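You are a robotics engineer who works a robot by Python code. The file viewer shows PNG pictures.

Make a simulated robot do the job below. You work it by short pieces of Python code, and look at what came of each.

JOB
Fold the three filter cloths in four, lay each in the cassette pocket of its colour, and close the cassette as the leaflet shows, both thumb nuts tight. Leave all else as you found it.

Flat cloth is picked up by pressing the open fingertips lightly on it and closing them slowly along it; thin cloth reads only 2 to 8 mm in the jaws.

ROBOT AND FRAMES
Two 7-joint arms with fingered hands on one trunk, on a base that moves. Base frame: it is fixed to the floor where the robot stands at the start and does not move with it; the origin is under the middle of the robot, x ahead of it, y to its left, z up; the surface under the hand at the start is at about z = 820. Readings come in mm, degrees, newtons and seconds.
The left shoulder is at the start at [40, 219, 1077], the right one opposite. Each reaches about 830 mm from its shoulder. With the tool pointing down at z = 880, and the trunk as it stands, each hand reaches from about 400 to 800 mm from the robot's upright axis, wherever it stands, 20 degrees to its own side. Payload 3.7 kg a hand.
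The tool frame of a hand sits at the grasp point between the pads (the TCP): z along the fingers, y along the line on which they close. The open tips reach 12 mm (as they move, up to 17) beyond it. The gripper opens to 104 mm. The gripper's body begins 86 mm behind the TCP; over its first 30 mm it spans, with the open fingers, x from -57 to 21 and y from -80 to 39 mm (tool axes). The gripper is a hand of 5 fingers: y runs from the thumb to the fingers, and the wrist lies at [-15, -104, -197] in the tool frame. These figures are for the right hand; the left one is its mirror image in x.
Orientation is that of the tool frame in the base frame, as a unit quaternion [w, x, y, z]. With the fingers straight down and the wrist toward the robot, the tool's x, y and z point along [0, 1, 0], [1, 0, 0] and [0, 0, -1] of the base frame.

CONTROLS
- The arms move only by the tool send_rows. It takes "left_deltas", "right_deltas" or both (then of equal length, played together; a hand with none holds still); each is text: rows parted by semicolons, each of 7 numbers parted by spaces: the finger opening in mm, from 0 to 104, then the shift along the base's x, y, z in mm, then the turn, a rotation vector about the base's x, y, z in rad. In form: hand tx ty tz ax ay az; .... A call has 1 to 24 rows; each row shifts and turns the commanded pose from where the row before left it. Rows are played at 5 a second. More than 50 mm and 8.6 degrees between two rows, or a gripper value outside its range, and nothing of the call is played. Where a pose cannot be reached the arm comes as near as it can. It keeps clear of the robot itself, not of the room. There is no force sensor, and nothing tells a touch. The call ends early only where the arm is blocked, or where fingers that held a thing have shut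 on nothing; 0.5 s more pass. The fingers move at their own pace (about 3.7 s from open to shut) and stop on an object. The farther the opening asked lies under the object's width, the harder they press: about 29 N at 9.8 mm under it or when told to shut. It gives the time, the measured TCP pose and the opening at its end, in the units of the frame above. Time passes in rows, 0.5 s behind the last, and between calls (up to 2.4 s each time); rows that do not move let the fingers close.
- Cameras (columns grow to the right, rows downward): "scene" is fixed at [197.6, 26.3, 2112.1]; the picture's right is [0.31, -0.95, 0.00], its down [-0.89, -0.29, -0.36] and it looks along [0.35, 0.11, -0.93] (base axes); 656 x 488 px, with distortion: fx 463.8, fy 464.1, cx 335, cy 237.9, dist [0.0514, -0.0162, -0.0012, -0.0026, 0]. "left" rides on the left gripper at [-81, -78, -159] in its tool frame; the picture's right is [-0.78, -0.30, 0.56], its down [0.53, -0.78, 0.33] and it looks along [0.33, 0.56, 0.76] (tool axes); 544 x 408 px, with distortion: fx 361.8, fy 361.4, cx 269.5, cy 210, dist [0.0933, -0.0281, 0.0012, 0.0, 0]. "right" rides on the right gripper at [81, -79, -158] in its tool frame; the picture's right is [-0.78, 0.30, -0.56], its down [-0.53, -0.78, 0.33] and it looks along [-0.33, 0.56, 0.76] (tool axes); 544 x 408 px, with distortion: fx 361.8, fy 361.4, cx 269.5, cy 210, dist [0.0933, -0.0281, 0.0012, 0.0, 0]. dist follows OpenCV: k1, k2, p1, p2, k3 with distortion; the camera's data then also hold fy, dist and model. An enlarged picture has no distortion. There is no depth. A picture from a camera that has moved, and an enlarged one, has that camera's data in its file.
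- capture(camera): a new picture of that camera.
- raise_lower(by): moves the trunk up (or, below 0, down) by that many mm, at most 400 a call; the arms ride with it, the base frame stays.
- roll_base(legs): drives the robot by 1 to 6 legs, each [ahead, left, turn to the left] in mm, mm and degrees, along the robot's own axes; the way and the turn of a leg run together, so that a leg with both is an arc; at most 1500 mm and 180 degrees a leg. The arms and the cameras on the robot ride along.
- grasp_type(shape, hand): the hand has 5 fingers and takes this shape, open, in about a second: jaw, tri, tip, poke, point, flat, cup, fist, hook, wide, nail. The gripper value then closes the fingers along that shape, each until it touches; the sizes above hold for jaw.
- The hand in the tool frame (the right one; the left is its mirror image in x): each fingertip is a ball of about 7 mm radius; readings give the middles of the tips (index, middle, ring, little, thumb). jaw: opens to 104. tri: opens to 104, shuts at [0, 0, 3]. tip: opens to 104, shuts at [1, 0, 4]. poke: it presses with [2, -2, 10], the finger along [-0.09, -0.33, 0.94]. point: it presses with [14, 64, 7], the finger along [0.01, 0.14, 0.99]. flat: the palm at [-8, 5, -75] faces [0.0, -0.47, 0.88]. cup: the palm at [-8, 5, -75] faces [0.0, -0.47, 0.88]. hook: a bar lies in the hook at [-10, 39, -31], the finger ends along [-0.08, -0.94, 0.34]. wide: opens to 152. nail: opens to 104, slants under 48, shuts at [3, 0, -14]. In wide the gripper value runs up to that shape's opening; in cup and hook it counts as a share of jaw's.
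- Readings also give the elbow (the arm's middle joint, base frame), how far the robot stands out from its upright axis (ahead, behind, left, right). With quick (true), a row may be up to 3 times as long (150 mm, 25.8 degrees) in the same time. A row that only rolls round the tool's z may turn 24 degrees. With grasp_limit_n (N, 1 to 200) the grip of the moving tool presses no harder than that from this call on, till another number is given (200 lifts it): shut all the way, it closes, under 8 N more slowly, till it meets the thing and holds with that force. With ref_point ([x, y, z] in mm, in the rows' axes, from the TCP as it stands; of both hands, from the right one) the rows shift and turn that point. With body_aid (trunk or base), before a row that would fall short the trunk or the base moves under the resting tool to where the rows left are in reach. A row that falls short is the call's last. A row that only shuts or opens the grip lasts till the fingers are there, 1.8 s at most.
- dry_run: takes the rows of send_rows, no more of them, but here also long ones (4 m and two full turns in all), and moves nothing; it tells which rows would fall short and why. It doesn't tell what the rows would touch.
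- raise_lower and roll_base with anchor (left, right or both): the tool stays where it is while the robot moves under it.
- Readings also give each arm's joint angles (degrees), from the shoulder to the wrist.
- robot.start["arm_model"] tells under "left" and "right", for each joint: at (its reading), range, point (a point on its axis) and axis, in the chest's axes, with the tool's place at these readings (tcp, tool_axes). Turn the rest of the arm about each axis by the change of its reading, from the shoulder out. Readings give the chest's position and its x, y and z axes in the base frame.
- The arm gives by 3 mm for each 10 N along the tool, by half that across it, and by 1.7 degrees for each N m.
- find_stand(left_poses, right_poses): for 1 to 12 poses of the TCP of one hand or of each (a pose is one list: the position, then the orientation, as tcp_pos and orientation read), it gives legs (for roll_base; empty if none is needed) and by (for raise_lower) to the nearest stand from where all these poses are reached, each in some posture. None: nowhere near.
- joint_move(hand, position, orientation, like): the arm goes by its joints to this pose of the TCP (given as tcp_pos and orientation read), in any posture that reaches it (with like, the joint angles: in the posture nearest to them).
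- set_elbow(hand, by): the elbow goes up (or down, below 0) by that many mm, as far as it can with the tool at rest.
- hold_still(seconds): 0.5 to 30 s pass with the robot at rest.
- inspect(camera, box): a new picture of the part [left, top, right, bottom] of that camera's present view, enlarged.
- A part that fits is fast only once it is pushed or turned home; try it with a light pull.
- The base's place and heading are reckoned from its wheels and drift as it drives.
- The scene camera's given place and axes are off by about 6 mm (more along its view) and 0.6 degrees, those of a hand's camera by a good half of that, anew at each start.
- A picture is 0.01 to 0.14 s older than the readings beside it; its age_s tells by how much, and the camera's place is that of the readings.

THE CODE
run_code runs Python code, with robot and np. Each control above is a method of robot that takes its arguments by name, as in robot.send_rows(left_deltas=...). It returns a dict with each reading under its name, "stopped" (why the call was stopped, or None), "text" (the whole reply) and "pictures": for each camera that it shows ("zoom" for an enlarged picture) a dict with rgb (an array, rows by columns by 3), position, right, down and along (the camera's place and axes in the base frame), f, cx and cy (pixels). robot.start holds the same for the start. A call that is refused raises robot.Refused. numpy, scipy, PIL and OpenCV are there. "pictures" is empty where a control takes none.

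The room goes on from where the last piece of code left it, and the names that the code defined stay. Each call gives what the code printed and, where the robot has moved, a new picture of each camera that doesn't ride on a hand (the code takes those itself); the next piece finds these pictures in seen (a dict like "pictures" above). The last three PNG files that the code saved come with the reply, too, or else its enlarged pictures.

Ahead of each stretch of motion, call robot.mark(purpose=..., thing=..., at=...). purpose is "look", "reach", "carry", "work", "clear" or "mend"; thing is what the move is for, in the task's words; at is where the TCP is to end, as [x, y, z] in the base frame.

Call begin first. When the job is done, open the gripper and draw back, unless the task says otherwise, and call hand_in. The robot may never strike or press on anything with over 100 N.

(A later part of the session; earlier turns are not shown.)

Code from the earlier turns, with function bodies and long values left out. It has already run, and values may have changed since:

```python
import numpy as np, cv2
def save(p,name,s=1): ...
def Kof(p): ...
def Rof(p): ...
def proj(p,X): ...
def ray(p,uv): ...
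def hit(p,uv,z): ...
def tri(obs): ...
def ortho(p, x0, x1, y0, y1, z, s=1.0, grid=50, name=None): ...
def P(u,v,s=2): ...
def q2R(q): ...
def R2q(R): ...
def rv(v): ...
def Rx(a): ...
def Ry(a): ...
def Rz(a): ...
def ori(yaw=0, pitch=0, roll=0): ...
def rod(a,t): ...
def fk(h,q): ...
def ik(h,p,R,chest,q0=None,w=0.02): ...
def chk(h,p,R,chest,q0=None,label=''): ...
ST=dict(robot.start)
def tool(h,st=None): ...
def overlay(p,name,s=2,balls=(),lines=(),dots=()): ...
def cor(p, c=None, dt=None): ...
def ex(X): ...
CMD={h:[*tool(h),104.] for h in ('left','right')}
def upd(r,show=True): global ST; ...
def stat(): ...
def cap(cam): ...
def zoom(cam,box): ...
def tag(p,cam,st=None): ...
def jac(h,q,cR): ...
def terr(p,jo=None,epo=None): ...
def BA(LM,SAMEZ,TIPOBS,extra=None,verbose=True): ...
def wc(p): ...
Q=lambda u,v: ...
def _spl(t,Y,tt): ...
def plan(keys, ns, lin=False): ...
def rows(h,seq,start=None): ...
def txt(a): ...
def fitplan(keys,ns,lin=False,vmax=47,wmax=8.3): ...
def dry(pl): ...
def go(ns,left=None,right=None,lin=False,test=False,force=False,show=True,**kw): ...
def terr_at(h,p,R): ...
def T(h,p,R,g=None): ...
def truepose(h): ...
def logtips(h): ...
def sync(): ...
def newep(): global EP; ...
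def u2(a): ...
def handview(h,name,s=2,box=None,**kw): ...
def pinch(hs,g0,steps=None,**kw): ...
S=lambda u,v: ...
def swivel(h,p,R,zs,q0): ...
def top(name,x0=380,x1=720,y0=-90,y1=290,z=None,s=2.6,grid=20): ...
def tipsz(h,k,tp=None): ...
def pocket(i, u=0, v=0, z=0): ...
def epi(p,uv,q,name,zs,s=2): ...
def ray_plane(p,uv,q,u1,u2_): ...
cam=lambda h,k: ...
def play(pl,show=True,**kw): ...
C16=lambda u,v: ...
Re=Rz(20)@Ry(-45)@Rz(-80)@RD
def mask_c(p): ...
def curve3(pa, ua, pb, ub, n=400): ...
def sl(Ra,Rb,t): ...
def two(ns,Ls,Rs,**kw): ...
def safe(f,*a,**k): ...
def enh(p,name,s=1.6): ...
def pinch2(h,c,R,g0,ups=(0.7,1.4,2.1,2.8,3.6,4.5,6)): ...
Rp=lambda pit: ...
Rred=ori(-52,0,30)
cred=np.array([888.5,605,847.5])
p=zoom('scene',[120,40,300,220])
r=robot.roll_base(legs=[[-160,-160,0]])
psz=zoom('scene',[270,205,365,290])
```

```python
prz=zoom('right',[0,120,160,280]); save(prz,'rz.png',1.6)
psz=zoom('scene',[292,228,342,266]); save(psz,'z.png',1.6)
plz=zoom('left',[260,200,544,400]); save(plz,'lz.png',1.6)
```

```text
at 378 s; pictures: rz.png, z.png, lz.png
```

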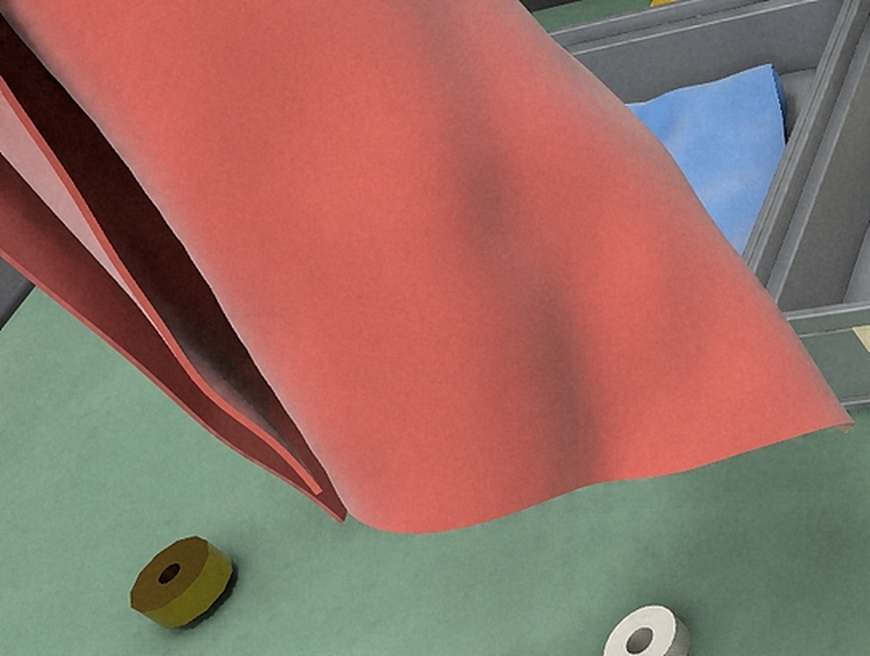

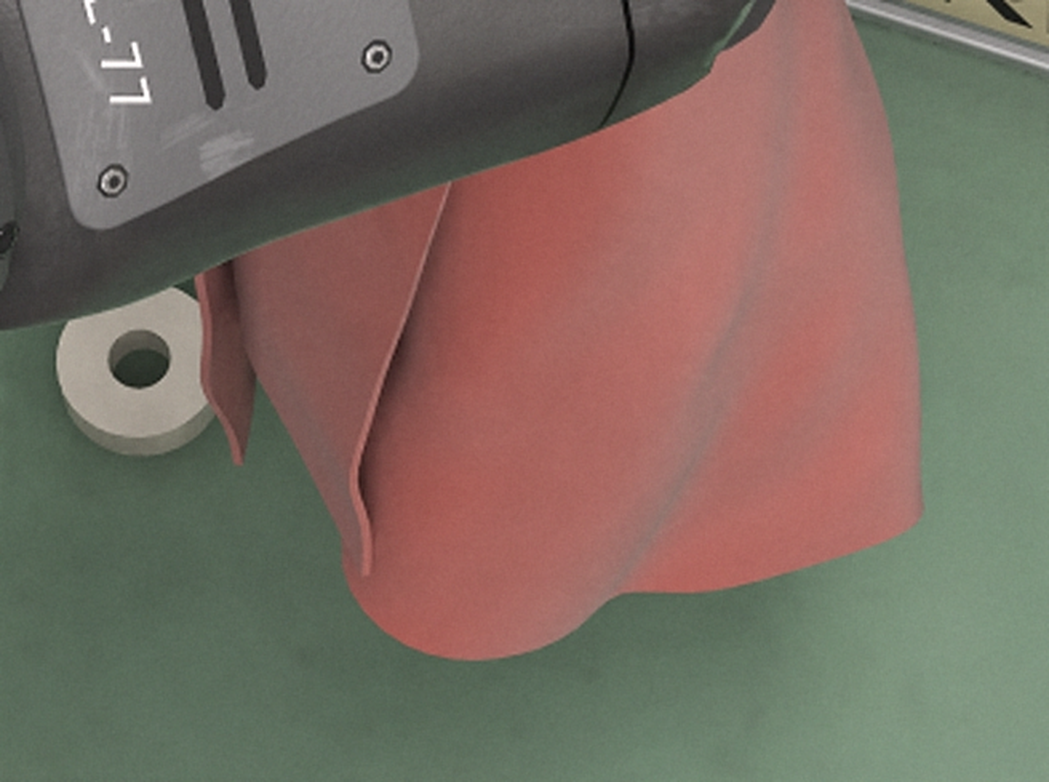

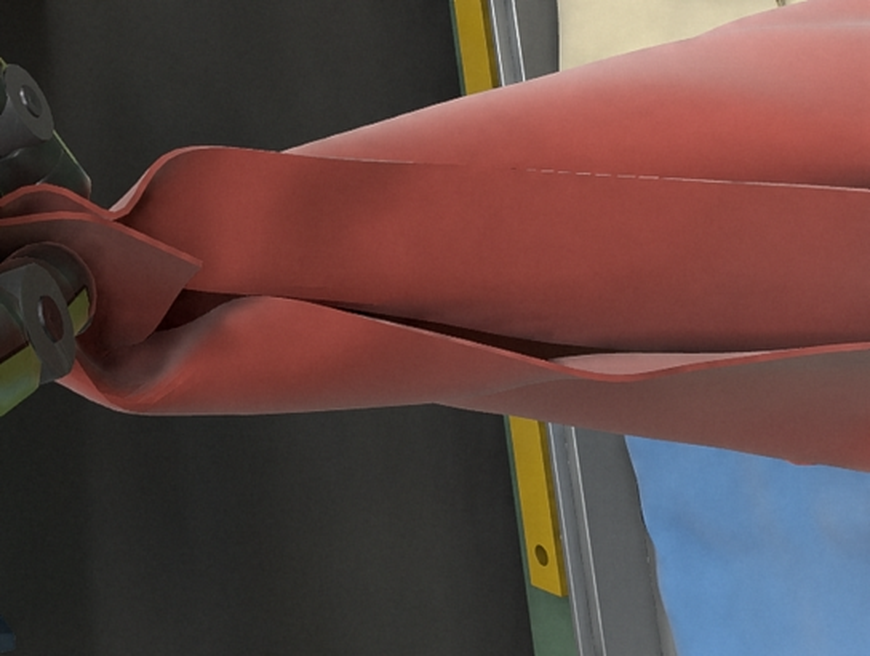

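```python
a_,b_=wc(prz),wc(psz); tl=truepose('left')[0]
for n,a,b in [('E1 corner',(320,492),(367,574)),('E2 corner',(342,521),(240,464)),('B',(852,430),(921,520)),('tube hem',(415,534),(470,660)),('dent',(590,484),(620,594))]:
    X=tri([(a_,S(*a)),(b_,S(*b))]); print(n,X,np.linalg.norm(X[0]-tl).round(0))
print('E1');[print(x) for x in curve3(a_,[S(*u) for u in [(270,440),(205,388),(150,315),(70,195),(3,90)]],b_,[S(*u) for u in [(367,574),(367,520),(354,480),(365,430),(385,370),(420,270),(448,185)]])]
print('E2');[print(x) for x in curve3(a_,[S(*u) for u in [(280,480),(215,435),(130,355),(60,300)]],b_,[S(*u) for u in [(240,464),(228,425),(205,385),(208,330),(198,275)]])]
print(tl)
```

```text
E1 corner (array([544.2, 208.6, 992.8]), array([1.1, 1.1])) 209.0
E2 corner (array([559.4, 233.6, 968. ]), array([0.6, 0.6])) 233.0
B (array([594.6, 150. , 930.8]), array([3.1, 3.1])) 273.0
tube hem (array([540.6, 194.2, 982.6]), array([1.1, 1.1])) 220.0
dent (array([562.2, 181. , 962.8]), array([2.5, 2.5])) 237.0
E1
(array([ 548.6,  211. , 1004.3]), array([0., 0.]))
(array([ 548. ,  210.4, 1019.2]), array([0., 0.]))
(array([ 550.8,  208.5, 1034.1]), array([0., 0.]))
(array([ 555.3,  205.1, 1055.5]), array([0., 0.]))
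(array([ 559.3,  202.5, 1072. ]), array([0., 0.]))
E2
(array([556. , 231.3, 985.6]), array([0., 0.]))
(array([ 555.4,  232. , 1000.6]), array([0., 0.]))
(array([ 557.9,  233.2, 1020.5]), array([0., 0.]))
(array([ 557.6,  232.7, 1035.2]), array([0., 0.]))
[ 582.95347887  203.08287482 1198.26716038]
at 378 s; pictures: none, as the robot has not moved
```

```python
robot.mark(purpose='reach',thing='second corner of the red filter cloth',at=[560,180,1005])
go([13],left=[(np.array([580,215,1200.]),ori(0,10,-22),0)],right=[(np.array([530,70,1015.]),ori(-8,0,58),26)])
pr=handview('right','r.png'); pl_=handview('left','l.png')
psz=zoom('scene',[275,200,370,285]); save(psz,'z.png',1.6)
```

```text
left [ 580.   215.6 1200.4] err [0.  0.6 0.4] [-0.  0.  0.] w 10.8 q [107, 38, -68, 98, 75, -80, 68]
right [ 530.3   70.3 1015. ] err [0.3 0.3 0. ] [-0.3 -0.1  0. ] w 25.7 q [78, 58, -80, 124, 45, -37, 113]
t 380.8 chest [43.6, 134.1, 1128.2] base [43.4, 133.3, -0.4]
at 382 s; pictures: scene, r.png, l.png, z.png
```

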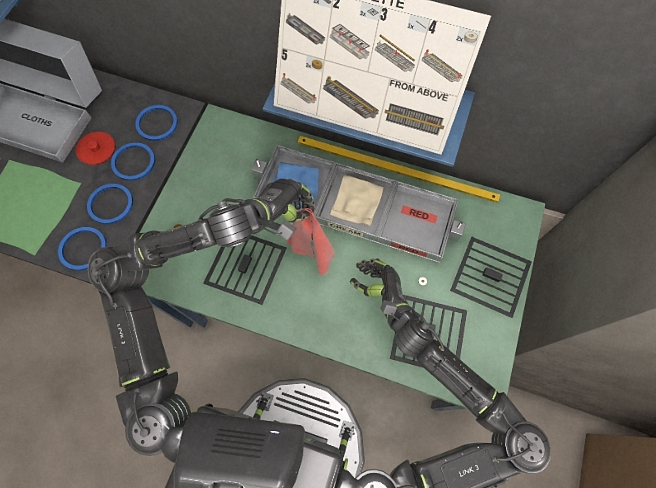

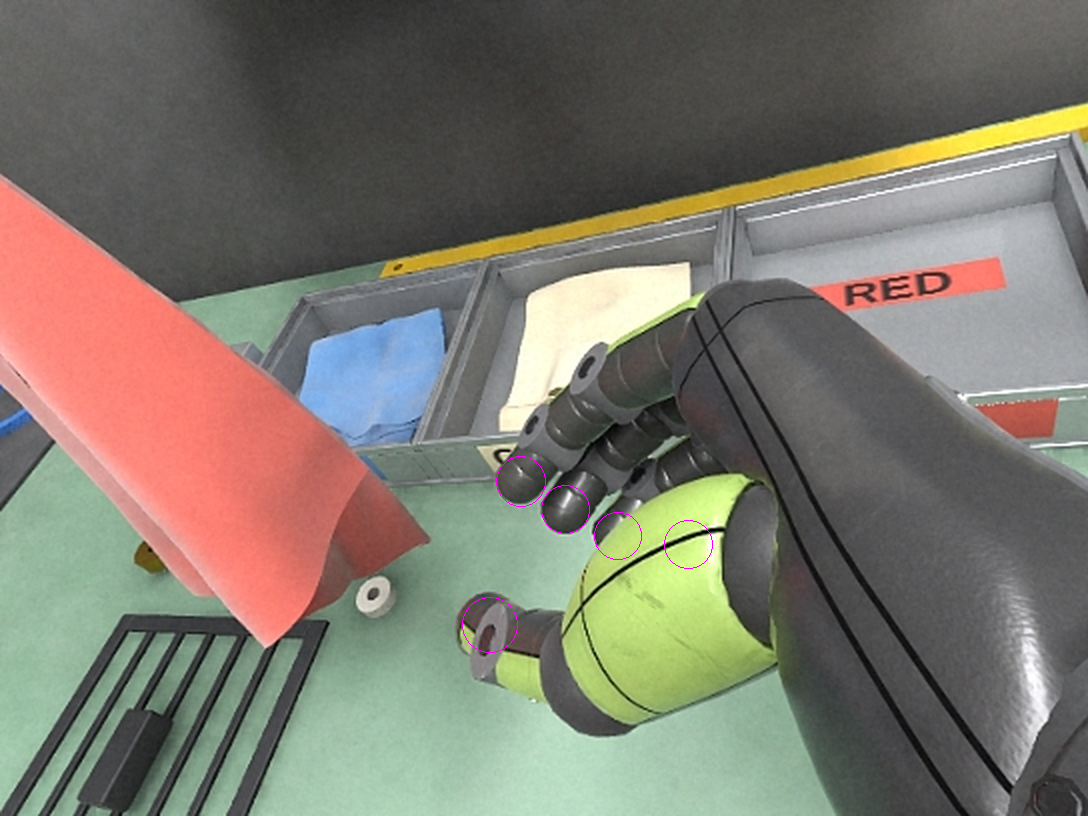

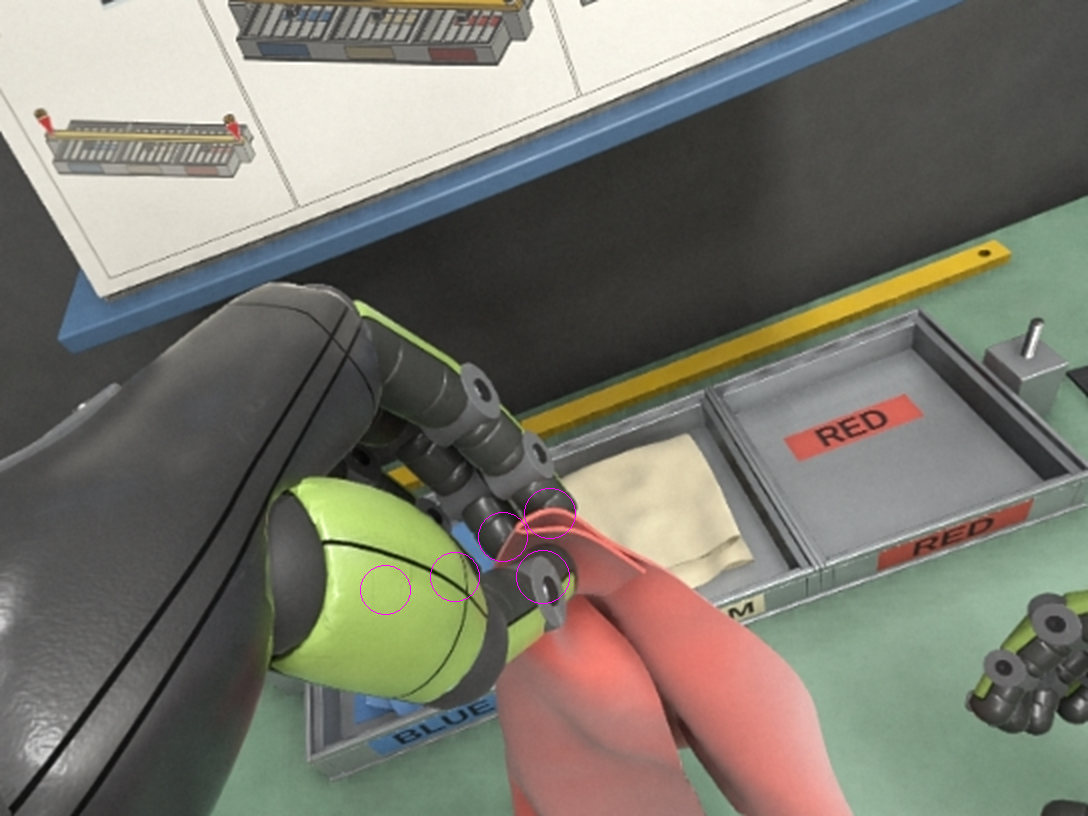

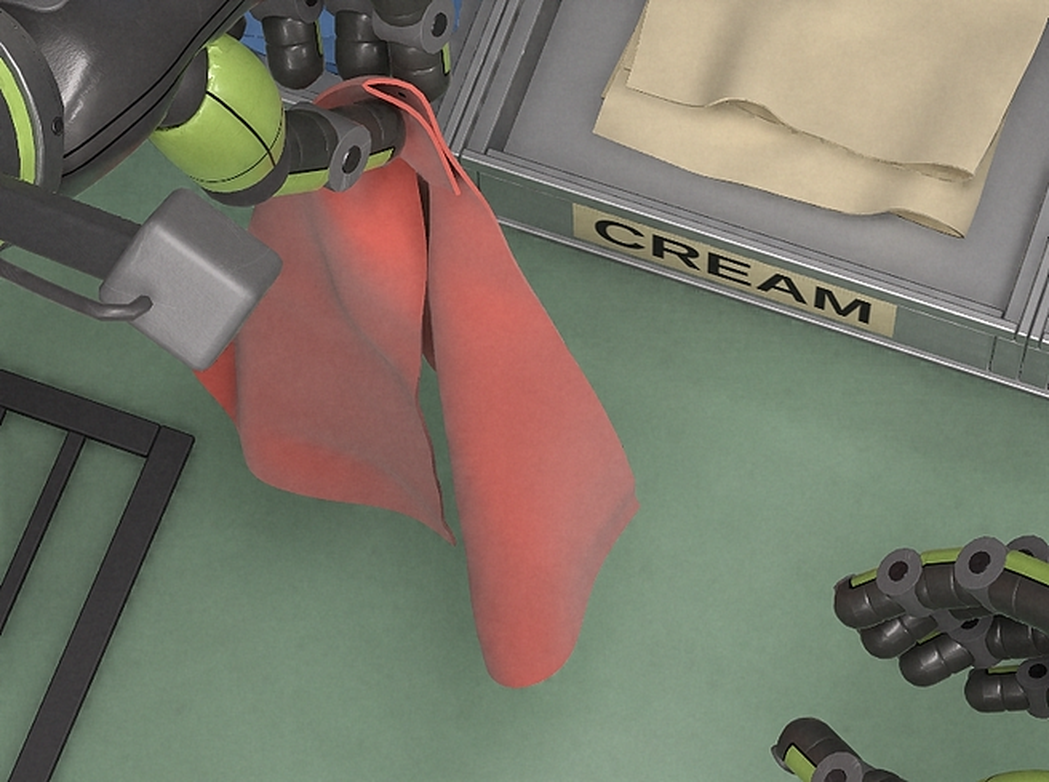

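```python
prz=zoom('right',[70,170,250,340]); save(prz,'rz.png',1.6)
psz=zoom('scene',[290,222,355,280]); save(psz,'z.png',1.6)
```

```text
at 382 s; pictures: rz.png, z.png
```

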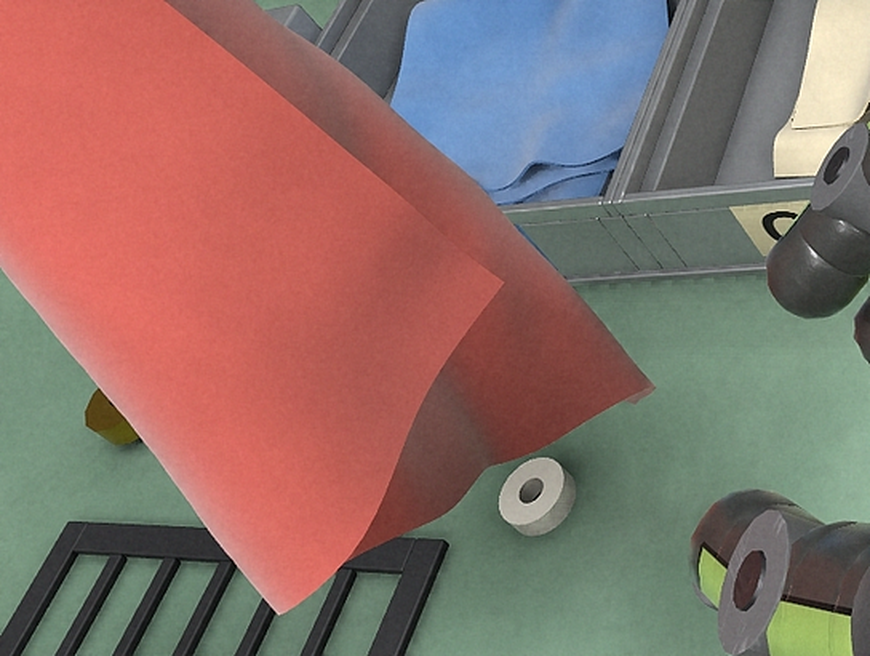

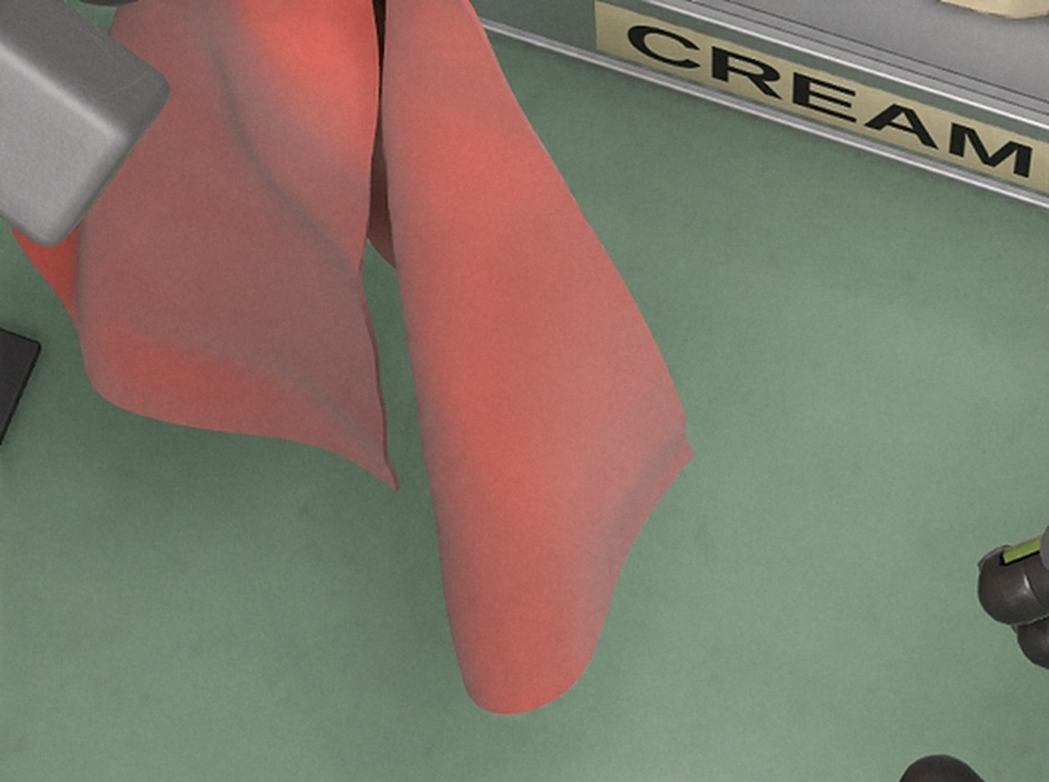

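```python
a_,b_=wc(prz),wc(psz); tl=truepose('left')[0]
for n,a,b in [('E1 corner',(504,284),(694,455)),('tube',(281,614),(505,714))]:
    X=tri([(a_,S(*a)),(b_,S(*b))]); print(n,X,np.linalg.norm(X[0]-tl).round(0))
print('E1');[print(x) for x in curve3(a_,[S(*u) for u in [(440,230),(350,153),(250,70),(170,3)]],b_,[S(*u) for u in [(694,455),(686,415),(650,330),(600,240),(550,160),(510,90),(470,0)]])]
print('hem');[print(x) for x in curve3(a_,[S(*u) for u in [(470,326),(430,385),(400,460),(370,530)]],b_,[S(*u) for u in [(694,455),(660,500),(630,550),(612,600),(590,665),(550,702),(505,714)]])]
for u in [(655,388),(485,470)]:
    v=ray(a_,S(*u)); o=a_['position']; print(u,[ ((o+v*(y-o[1])/v[1]).round(0).tolist(),np.linalg.norm(o+v*(y-o[1])/v[1]-tl).round(0)) for y in (180,200,220,240)])
print(tl)
```

```text
E1 corner (array([ 557.4,  143.8, 1012.8]), array([0.2, 0.2])) 200.0
tube (array([ 498.6,  161.7, 1012. ]), array([0., 0.])) 210.0
E1
(array([ 556.5,  144.7, 1030.1]), array([0., 0.]))
(array([ 556.3,  147.5, 1050.7]), array([0., 0.]))
(array([ 555.9,  150.5, 1070.6]), array([0., 0.]))
(array([ 556.8,  154.2, 1084.3]), array([0., 0.]))
hem
(array([ 548.7,  146.4, 1013.7]), array([0.1, 0.1]))
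(array([ 536.7,  149. , 1014.4]), array([0., 0.]))
(array([ 523.5,  149.6, 1013.5]), array([0., 0.]))
(array([ 511.7,  149.7, 1013.5]), array([0., 0.]))
(655, 388) [([599.0, 180.0, 913.0], np.float64(290.0)), ([616.0, 200.0, 885.0], np.float64(317.0)), ([633.0, 220.0, 858.0], np.float64(346.0)), ([650.0, 240.0, 831.0], np.float64(376.0))]
(485, 470) [([551.0, 180.0, 960.0], np.float64(243.0)), ([563.0, 200.0, 938.0], np.float64(262.0)), ([575.0, 220.0, 916.0], np.float64(284.0)), ([587.0, 240.0, 894.0], np.float64(307.0))]
[ 577.73955483  213.66447732 1199.49565175]
at 382 s; pictures: none, as the robot has not moved
```

```python
go([10],left=[(np.array([615,205,1200.]),ori(-62,10,-22),0)],right=[(np.array([530,105,1030.]),ori(-10,0,64),30)])
pr=handview('right','r.png')
psz=zoom('scene',[275,205,360,285]); save(psz,'z.png',1.6)
```

```text
left [ 615.5  205.1 1200.3] err [0.5 0.1 0.3] [ 0.  -0.1  0.1] w 10.8 q [103, 16, -55, 38, 111, -94, -23]
right [ 529.8  104.9 1030.1] err [-0.2 -0.1  0.1] [-0.1 -0.   0.2] w 28.8 q [74, 53, -76, 126, 35, -40, 125]
t 384.9 chest [44.3, 133.9, 1128.4] base [43.4, 133.3, -0.4]
at 385 s; pictures: scene, r.png, z.png
```

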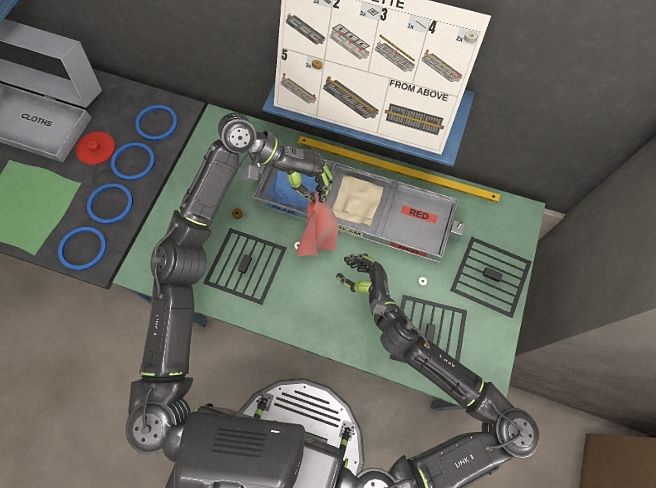

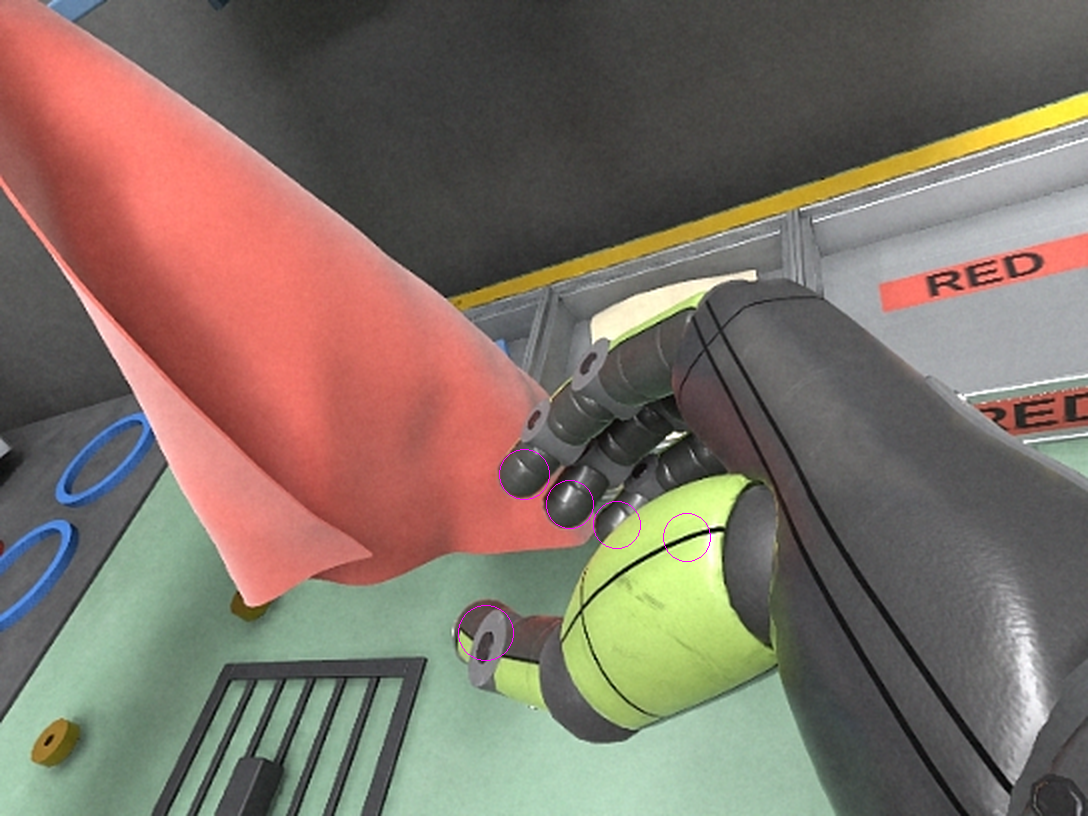

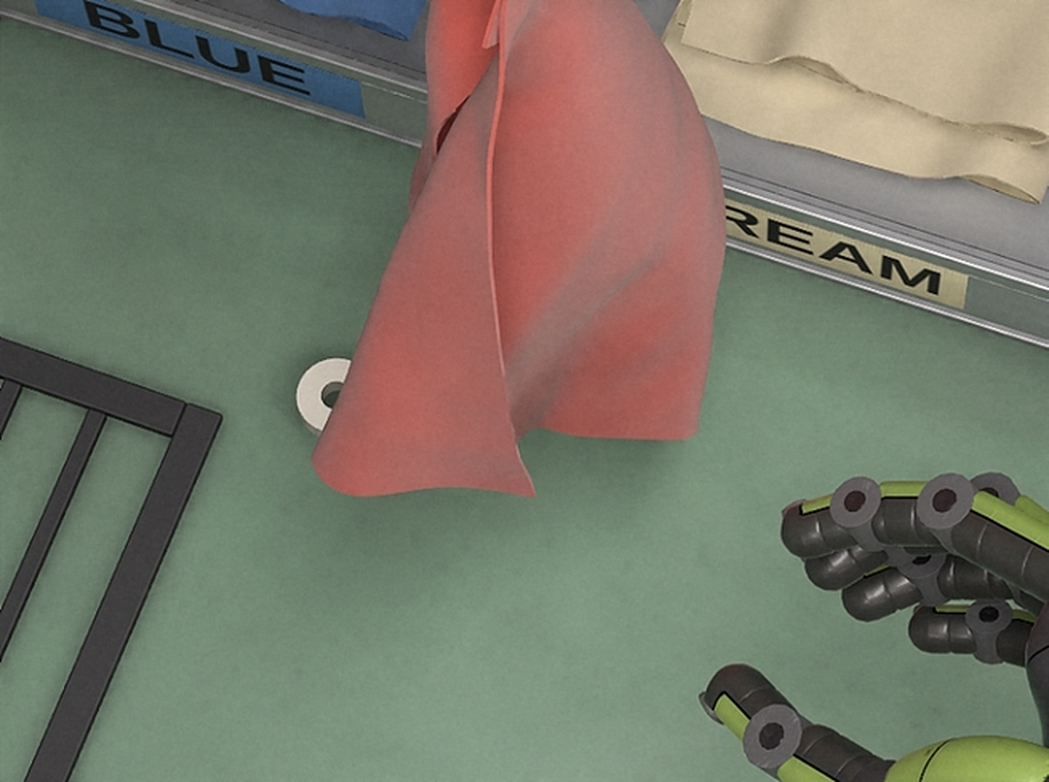

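```python
prz=zoom('right',[70,170,250,320]); save(prz,'rz.png',1.6)
psz=zoom('scene',[290,225,345,268]); save(psz,'z.png',1.6)
```

```text
at 388 s; pictures: rz.png, z.png
```

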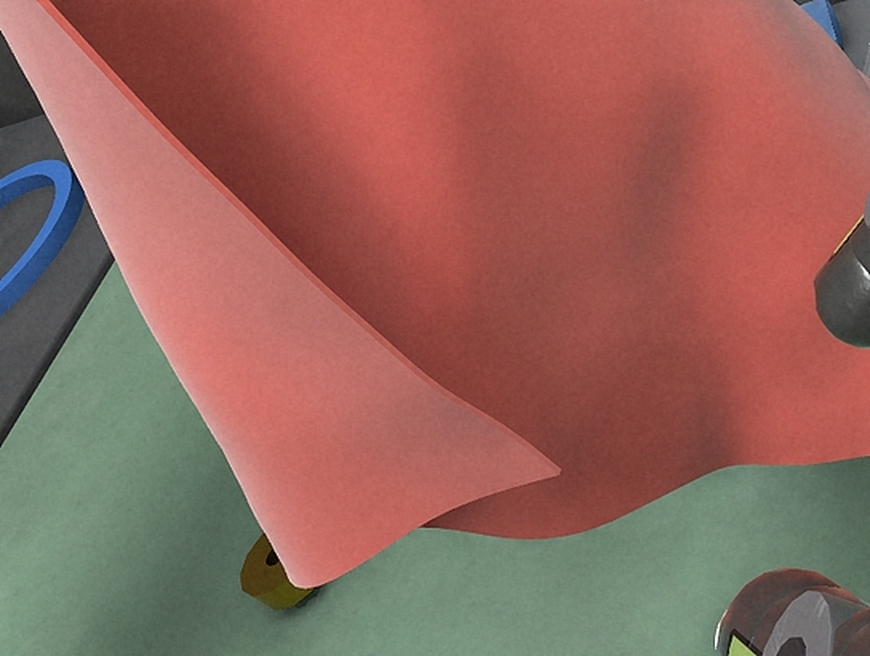

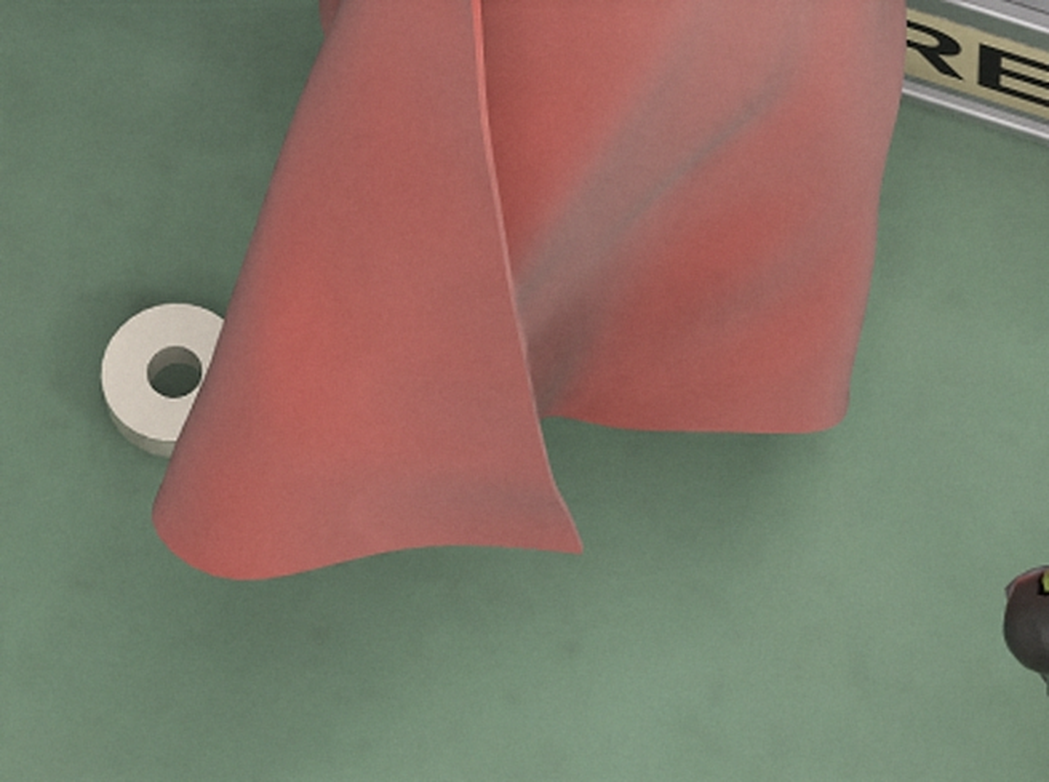

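```python
a_,b_=wc(prz),wc(psz)
C=tri([(a_,S(561,471)),(b_,S(583,553))]); print(C); C=C[0]
E=[x[0] for x in curve3(a_,[S(*u) for u in [(450,393),(370,325),(270,230)]],b_,[S(*u) for u in [(583,553),(555,490),(535,400),(512,280),(490,150),(477,0)]])]; print(E)
H=[x[0] for x in curve3(a_,[S(*u) for u in [(480,496),(420,526),(350,566)]],b_,[S(*u) for u in [(583,553),(500,546),(420,546),(340,560),(250,580),(190,565)]])]; print(H)
e1=(E[1]-C)/np.linalg.norm(E[1]-C); e2=(H[1]-C)/np.linalg.norm(H[1]-C); n=np.cross(e1,e2); n/=np.linalg.norm(n); n*=np.sign(n[0])
print('e1',e1.round(2),'e2',e2.round(2),'n',n.round(2),'pinch',(C+18*e1+18*e2).round(1))
```

```text
(array([ 545.9,  178.7, 1014.3]), array([0.6, 0.6]))
[array([ 543.3,  179.3, 1039.8]), array([ 544.9,  181.6, 1055.6]), array([ 547.8,  184.2, 1074.6])]
[array([ 542.4,  194. , 1014.7]), array([ 538. ,  204.5, 1015. ]), array([ 531.3,  215.5, 1016.2])]
e1 [-0.02  0.07  1.  ] e2 [-0.29  0.96  0.03] n [0.96 0.29 0.  ] pinch [ 540.2  197.2 1032.7]
at 388 s; pictures: none, as the robot has not moved
```

```python
Rr=ori(-6,0,72); cp=np.array([541,194.5,1032.5])
go([4,4],right=[T('right',cp+[3,-40,3],Rr,30),T('right',cp,Rr,28)],show=False)
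prz=zoom('right',[150,170,370,350]); save(prz,'r0.png',1.6)
pinch(['right'],28,steps=[22,16,10,0,0],grasp_limit_n=7); logtips('right')
prz=zoom('right',[150,170,370,350]); save(prz,'rz.png',1.6)
psz=zoom('scene',[290,215,360,272]); save(psz,'z.png',1.6)
print(truepose('left')[0],truepose('right')[0],np.linalg.norm(truepose('left')[0]-truepose('right')[0]))
```

```text
left [ 615.5  205.8 1200.2] err [0.5 0.8 0.2] [ 0.  -0.1  0.1] w 10.8 q [103, 16, -55, 38, 111, -94, -23]
right [ 544.2  193.  1027.8] err [0.3 0.6 0.4] [ 0.1 -0.  -0.2] w 0.0 q [67, 37, -73, 117, 24, -39, 131]
t 393.7 chest [44.4, 134.5, 1128.3] base [43.4, 133.3, -0.4]
right jaw 0.0 [[6.3, 4.3, 4.4], [-11.1, 1.4, 3.7], [-26.7, -0.2, 0.2], [-43.6, 2.0, -11.4], [2.0, -8.2, 5.6]]
[ 613.39058649  203.75855993 1199.95115539] [ 540.7575058   196.01208772 1032.59997781] 182.59788848715152
at 394 s; pictures: scene, r0.png, rz.png, z.png
```

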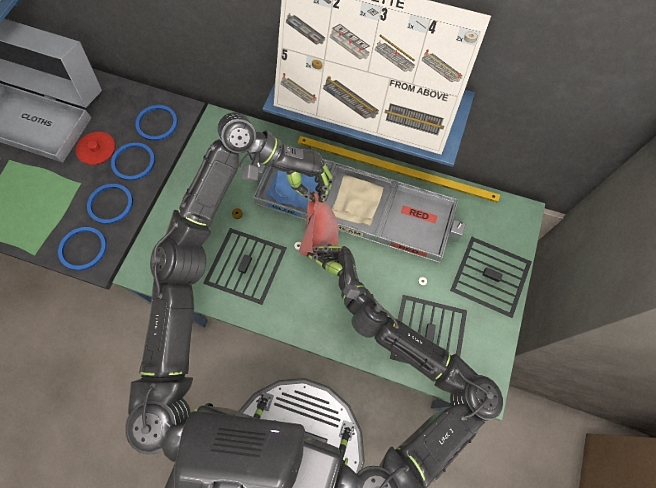

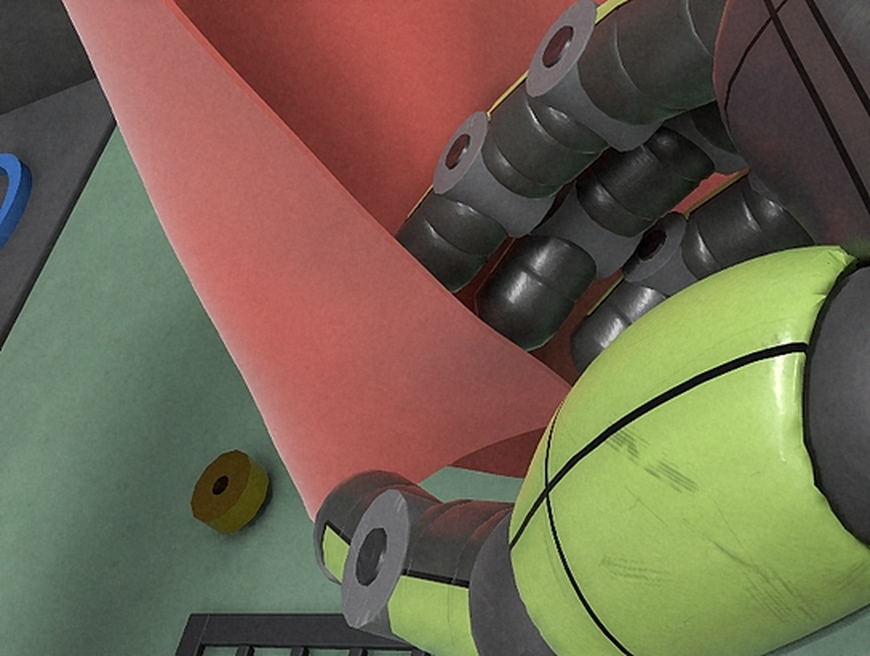

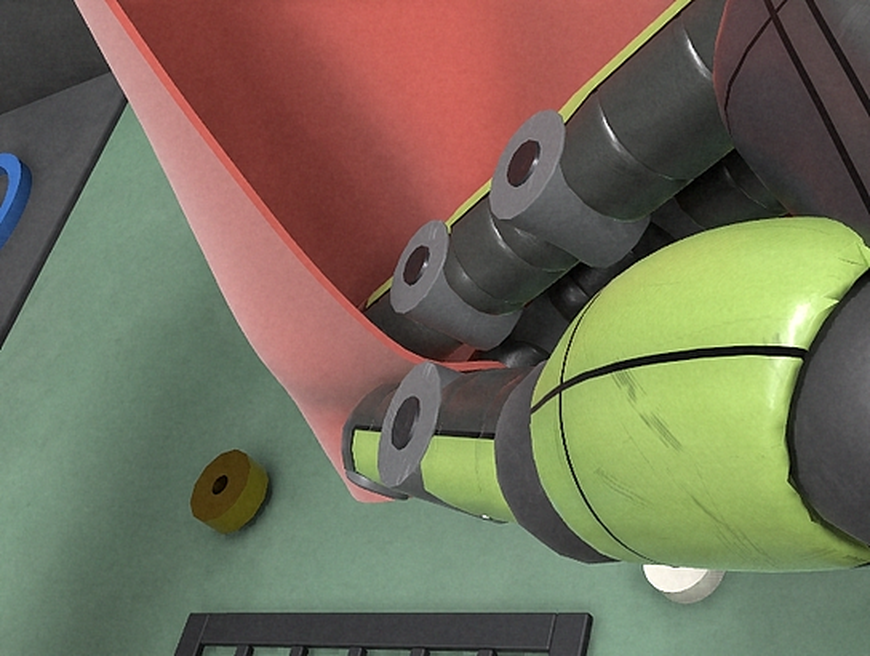

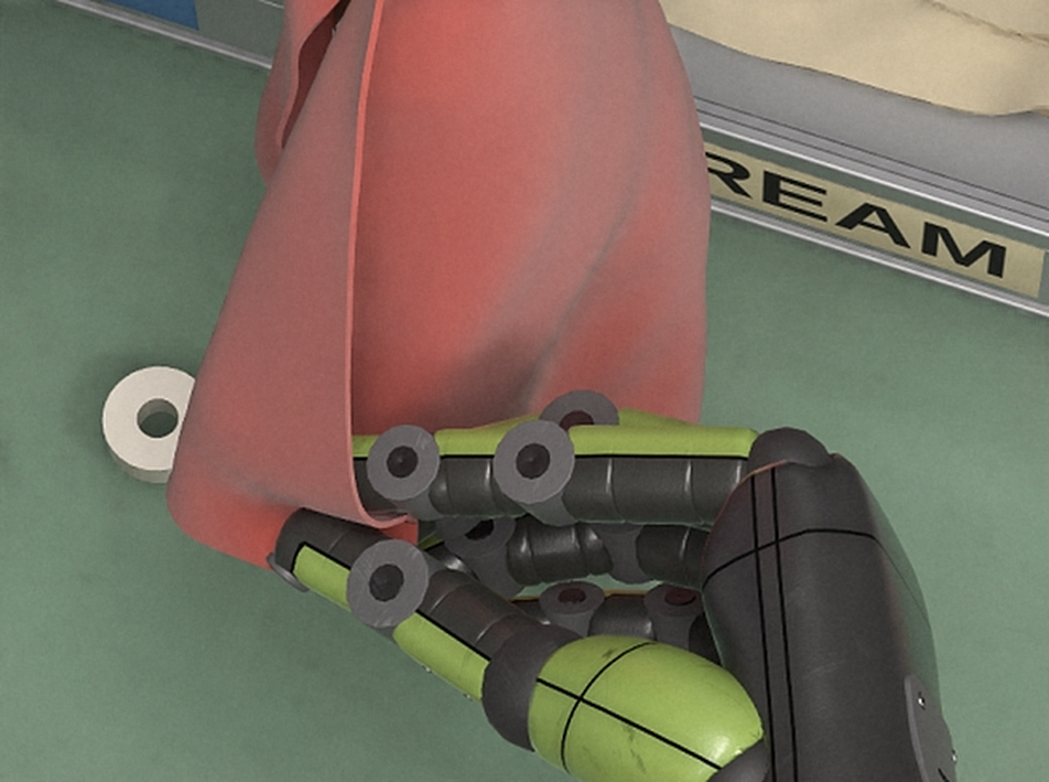

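```python
robot.mark(purpose='work',thing='red filter cloth: spread it',at=[600,95,1105])
RL=ori(0,15,-48); RR=ori(0,15,15); RL0=CMD['left'][1]; RR0=CMD['right'][1]
L=[(606,200,1195),(602,192,1155),(600,185,1105)]; Rq=[(560,125,1040),(585,40,1065),(598,4,1105)]
pl=two([6,5,5],[(p,sl(RL0,RL,t),0) for p,t in zip(L,(.33,.7,1))],[(p,sl(RR0,RR,t),0) for p,t in zip(Rq,(.33,.7,1))],test=True)
print([round(float(np.linalg.norm(a[0]-b[0]))) for a,b in zip(pl['left'],pl['right'])])
play(pl)
pr=handview('right','r.png'); pl_=handview('left','l.png')
psz=zoom('scene',[280,190,420,300]); save(psz,'z.png',1.6)
```

```text
test 16 rows: every row is in reach
[186, 184, 183, 183, 183, 184, 185, 184, 184, 185, 185, 184, 182, 183, 185, 188]
left [ 602.3  187.1 1105.6] err [-0.3 -0.   0.1] [ 0.1 -0.  -0.3] w 10.8 q [80, 47, -64, 108, 62, -46, 78]
right [ 6.0120e+02 -2.0000e-01  1.1015e+03] err [-0.1  0.4 -0.4] [-0.1 -0.1  0.1] w 0.0 q [109, 48, -90, 108, 65, -64, 72]
t 398.8 chest [43.7, 134.7, 1128.6] base [43.4, 133.3, -0.4]
at 400 s; pictures: scene, r.png, l.png, z.png
```

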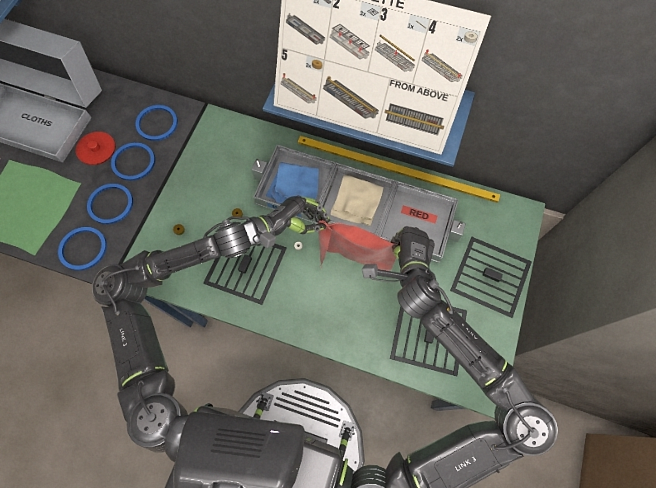

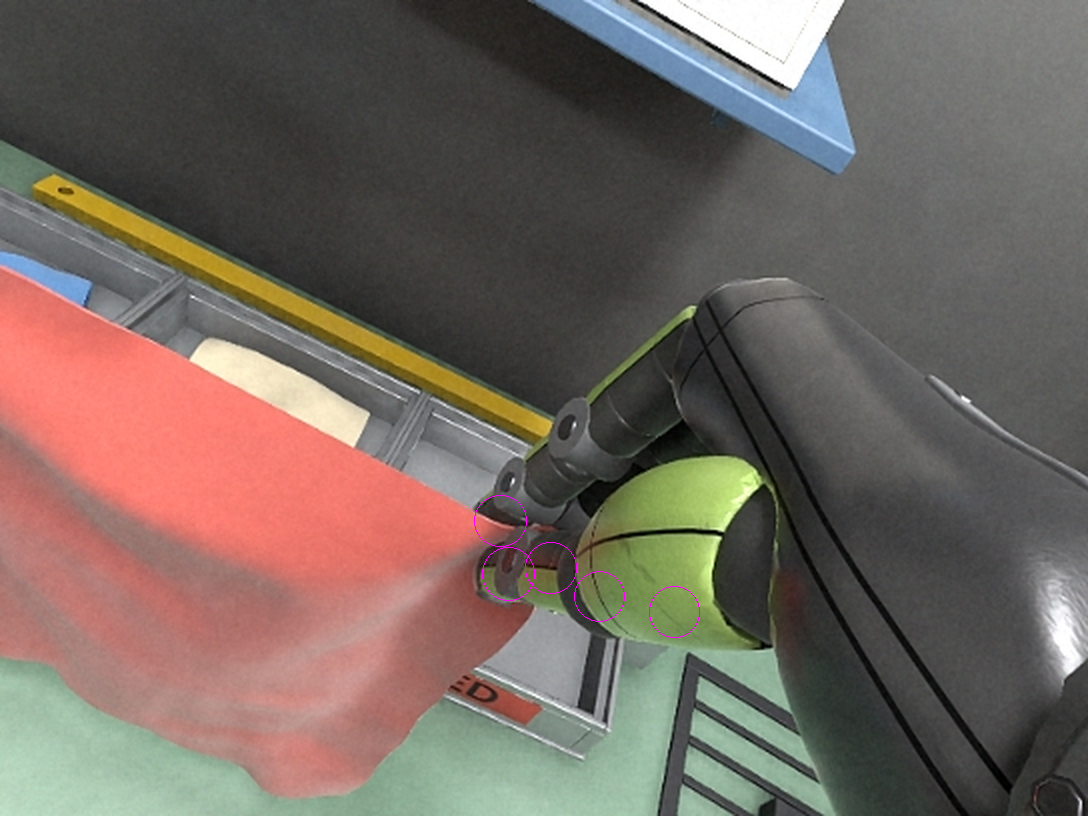

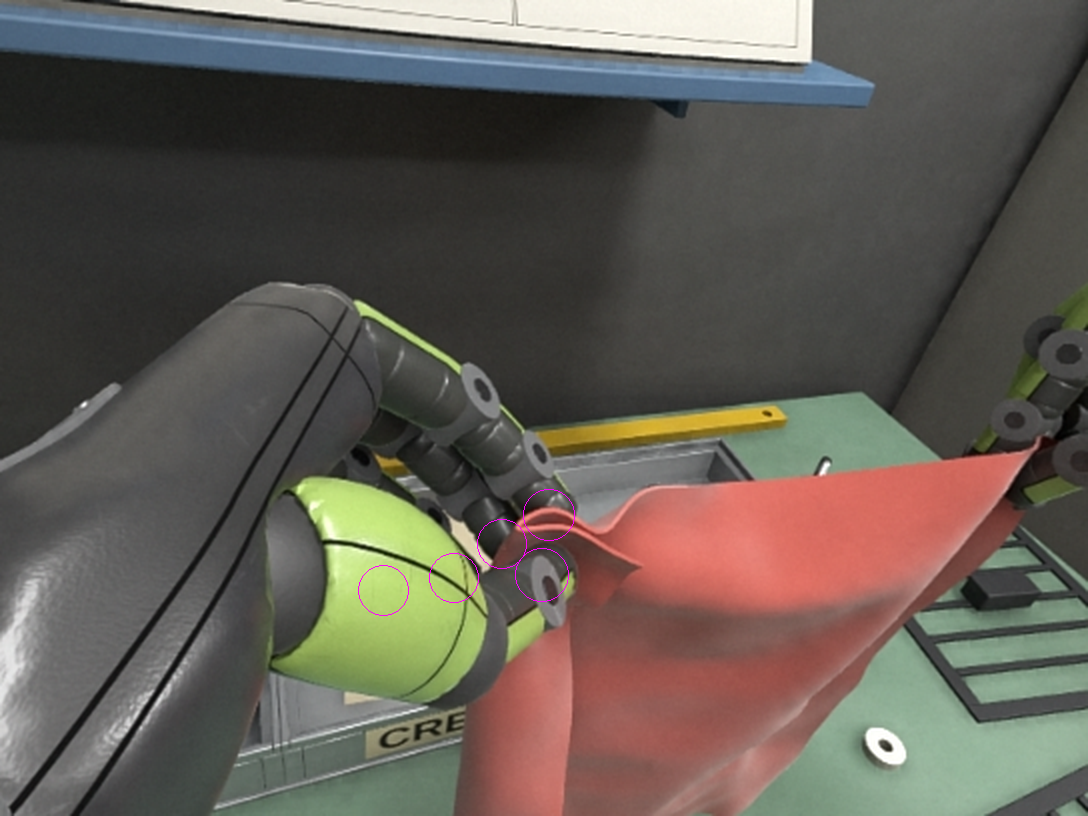

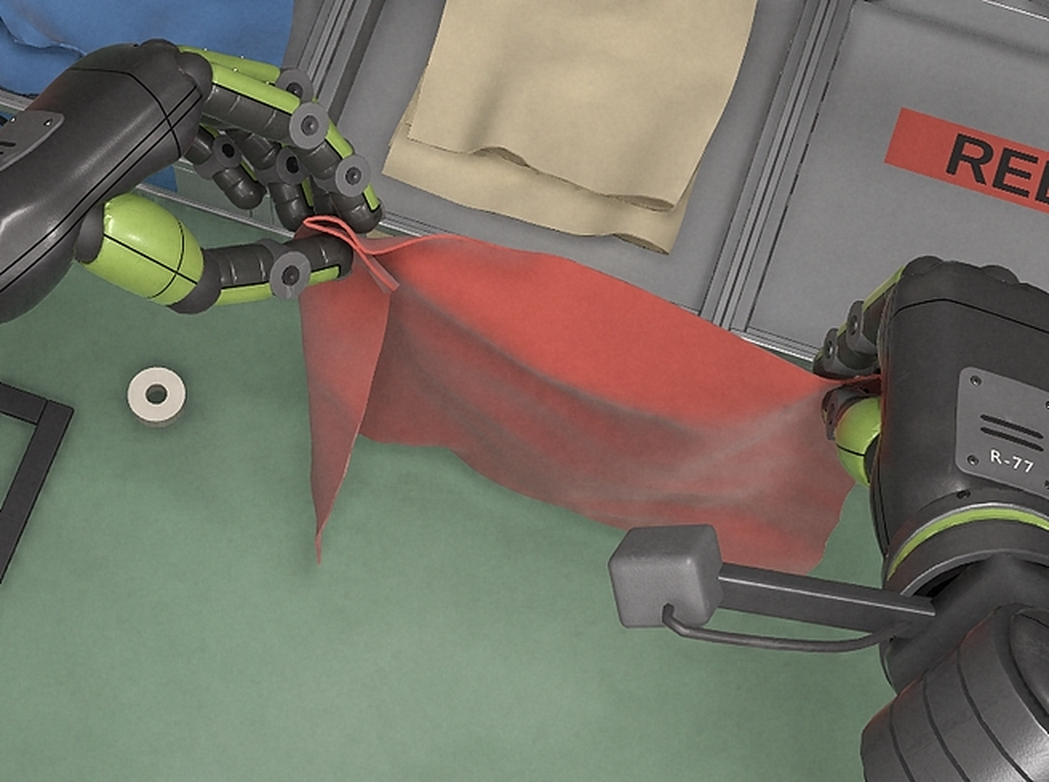

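```python
ch=np.array(ST['chest position'])
for p_,R_,n in [([670,185,1080],ori(-50,10,-40),'a'),([440,185,868],ori(-50,10,-35),'b'),([635,185,850],ori(-50,0,-30),'c')]:
    chk('left',p_,R_,ch,ST['left_joint angles'],n); print('   wrist',(np.array(p_)+R_@[15,-104,-197]).round(0),'cam',(np.array(p_)+R_@[-81,-78,-159]).round(0))
pl=two([8],[([660,184,1085],ori(-50,10,-40),0)],[([660,4,1085],ori(0,15,15),0)],test=True)
```

```text
a left [670, 185, 1080] err 3.9 q [ 96.   5. -77.   8. 137. -88. -34.] marg 6 j4 elb [ 398.  362. 1167.]
   wrist [ 694.  371. 1201.] cam [ 632.  293. 1238.]
b left [440, 185, 868] err 0.0 q [ 45.  48. -56. 108.  99. -50.  -3.] marg 36 j4 elb [250. 575. 977.]
   wrist [ 453.  364. 1000.] cam [ 390.  283. 1028.]
c left [635, 185, 850] err 0.0 q [ 68.  16. -60.  43. 102. -71. -27.] marg 39 j2 elb [ 374.  424. 1025.]
   wrist [ 654.  336. 1013.] cam [ 592.  251. 1028.]
test 8 rows: every row is in reach
at 400 s; pictures: scene
```

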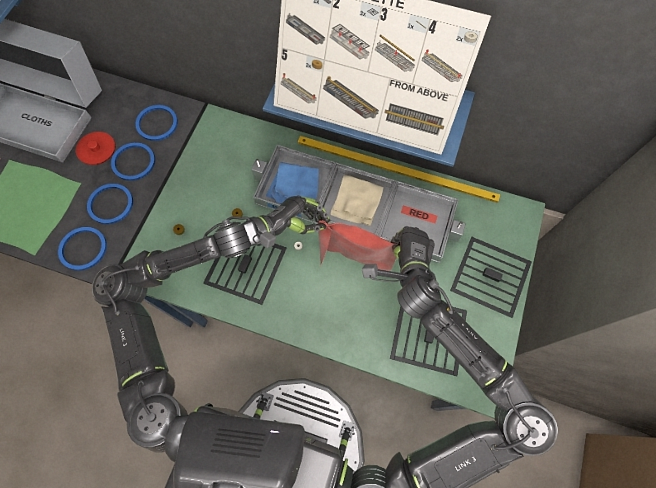

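```python
two([8],[([660,184,1085],ori(-46,18,-35),0)],[([660,4,1085],ori(0,15,15),0)])
pl_=handview('left','l.png')
psz=zoom('scene',[280,170,420,280]); save(psz,'z.png',1.6)
```

```text
left [ 662.8  185.3 1085.2] err [ 0.5 -1.   0.1] [0.1 0.1 0. ] w 10.8 q [84, 24, -57, 50, 117, -70, -18]
right [ 662.9   -1.2 1081.5] err [-0.1 -0.2  0.1] [-0.1 -0.   0.1] w 0.0 q [106, 42, -92, 94, 65, -57, 65]
t 401.9 chest [44.9, 134.1, 1128.0] base [43.4, 133.3, -0.4]
at 402 s; pictures: scene, l.png, z.png
```

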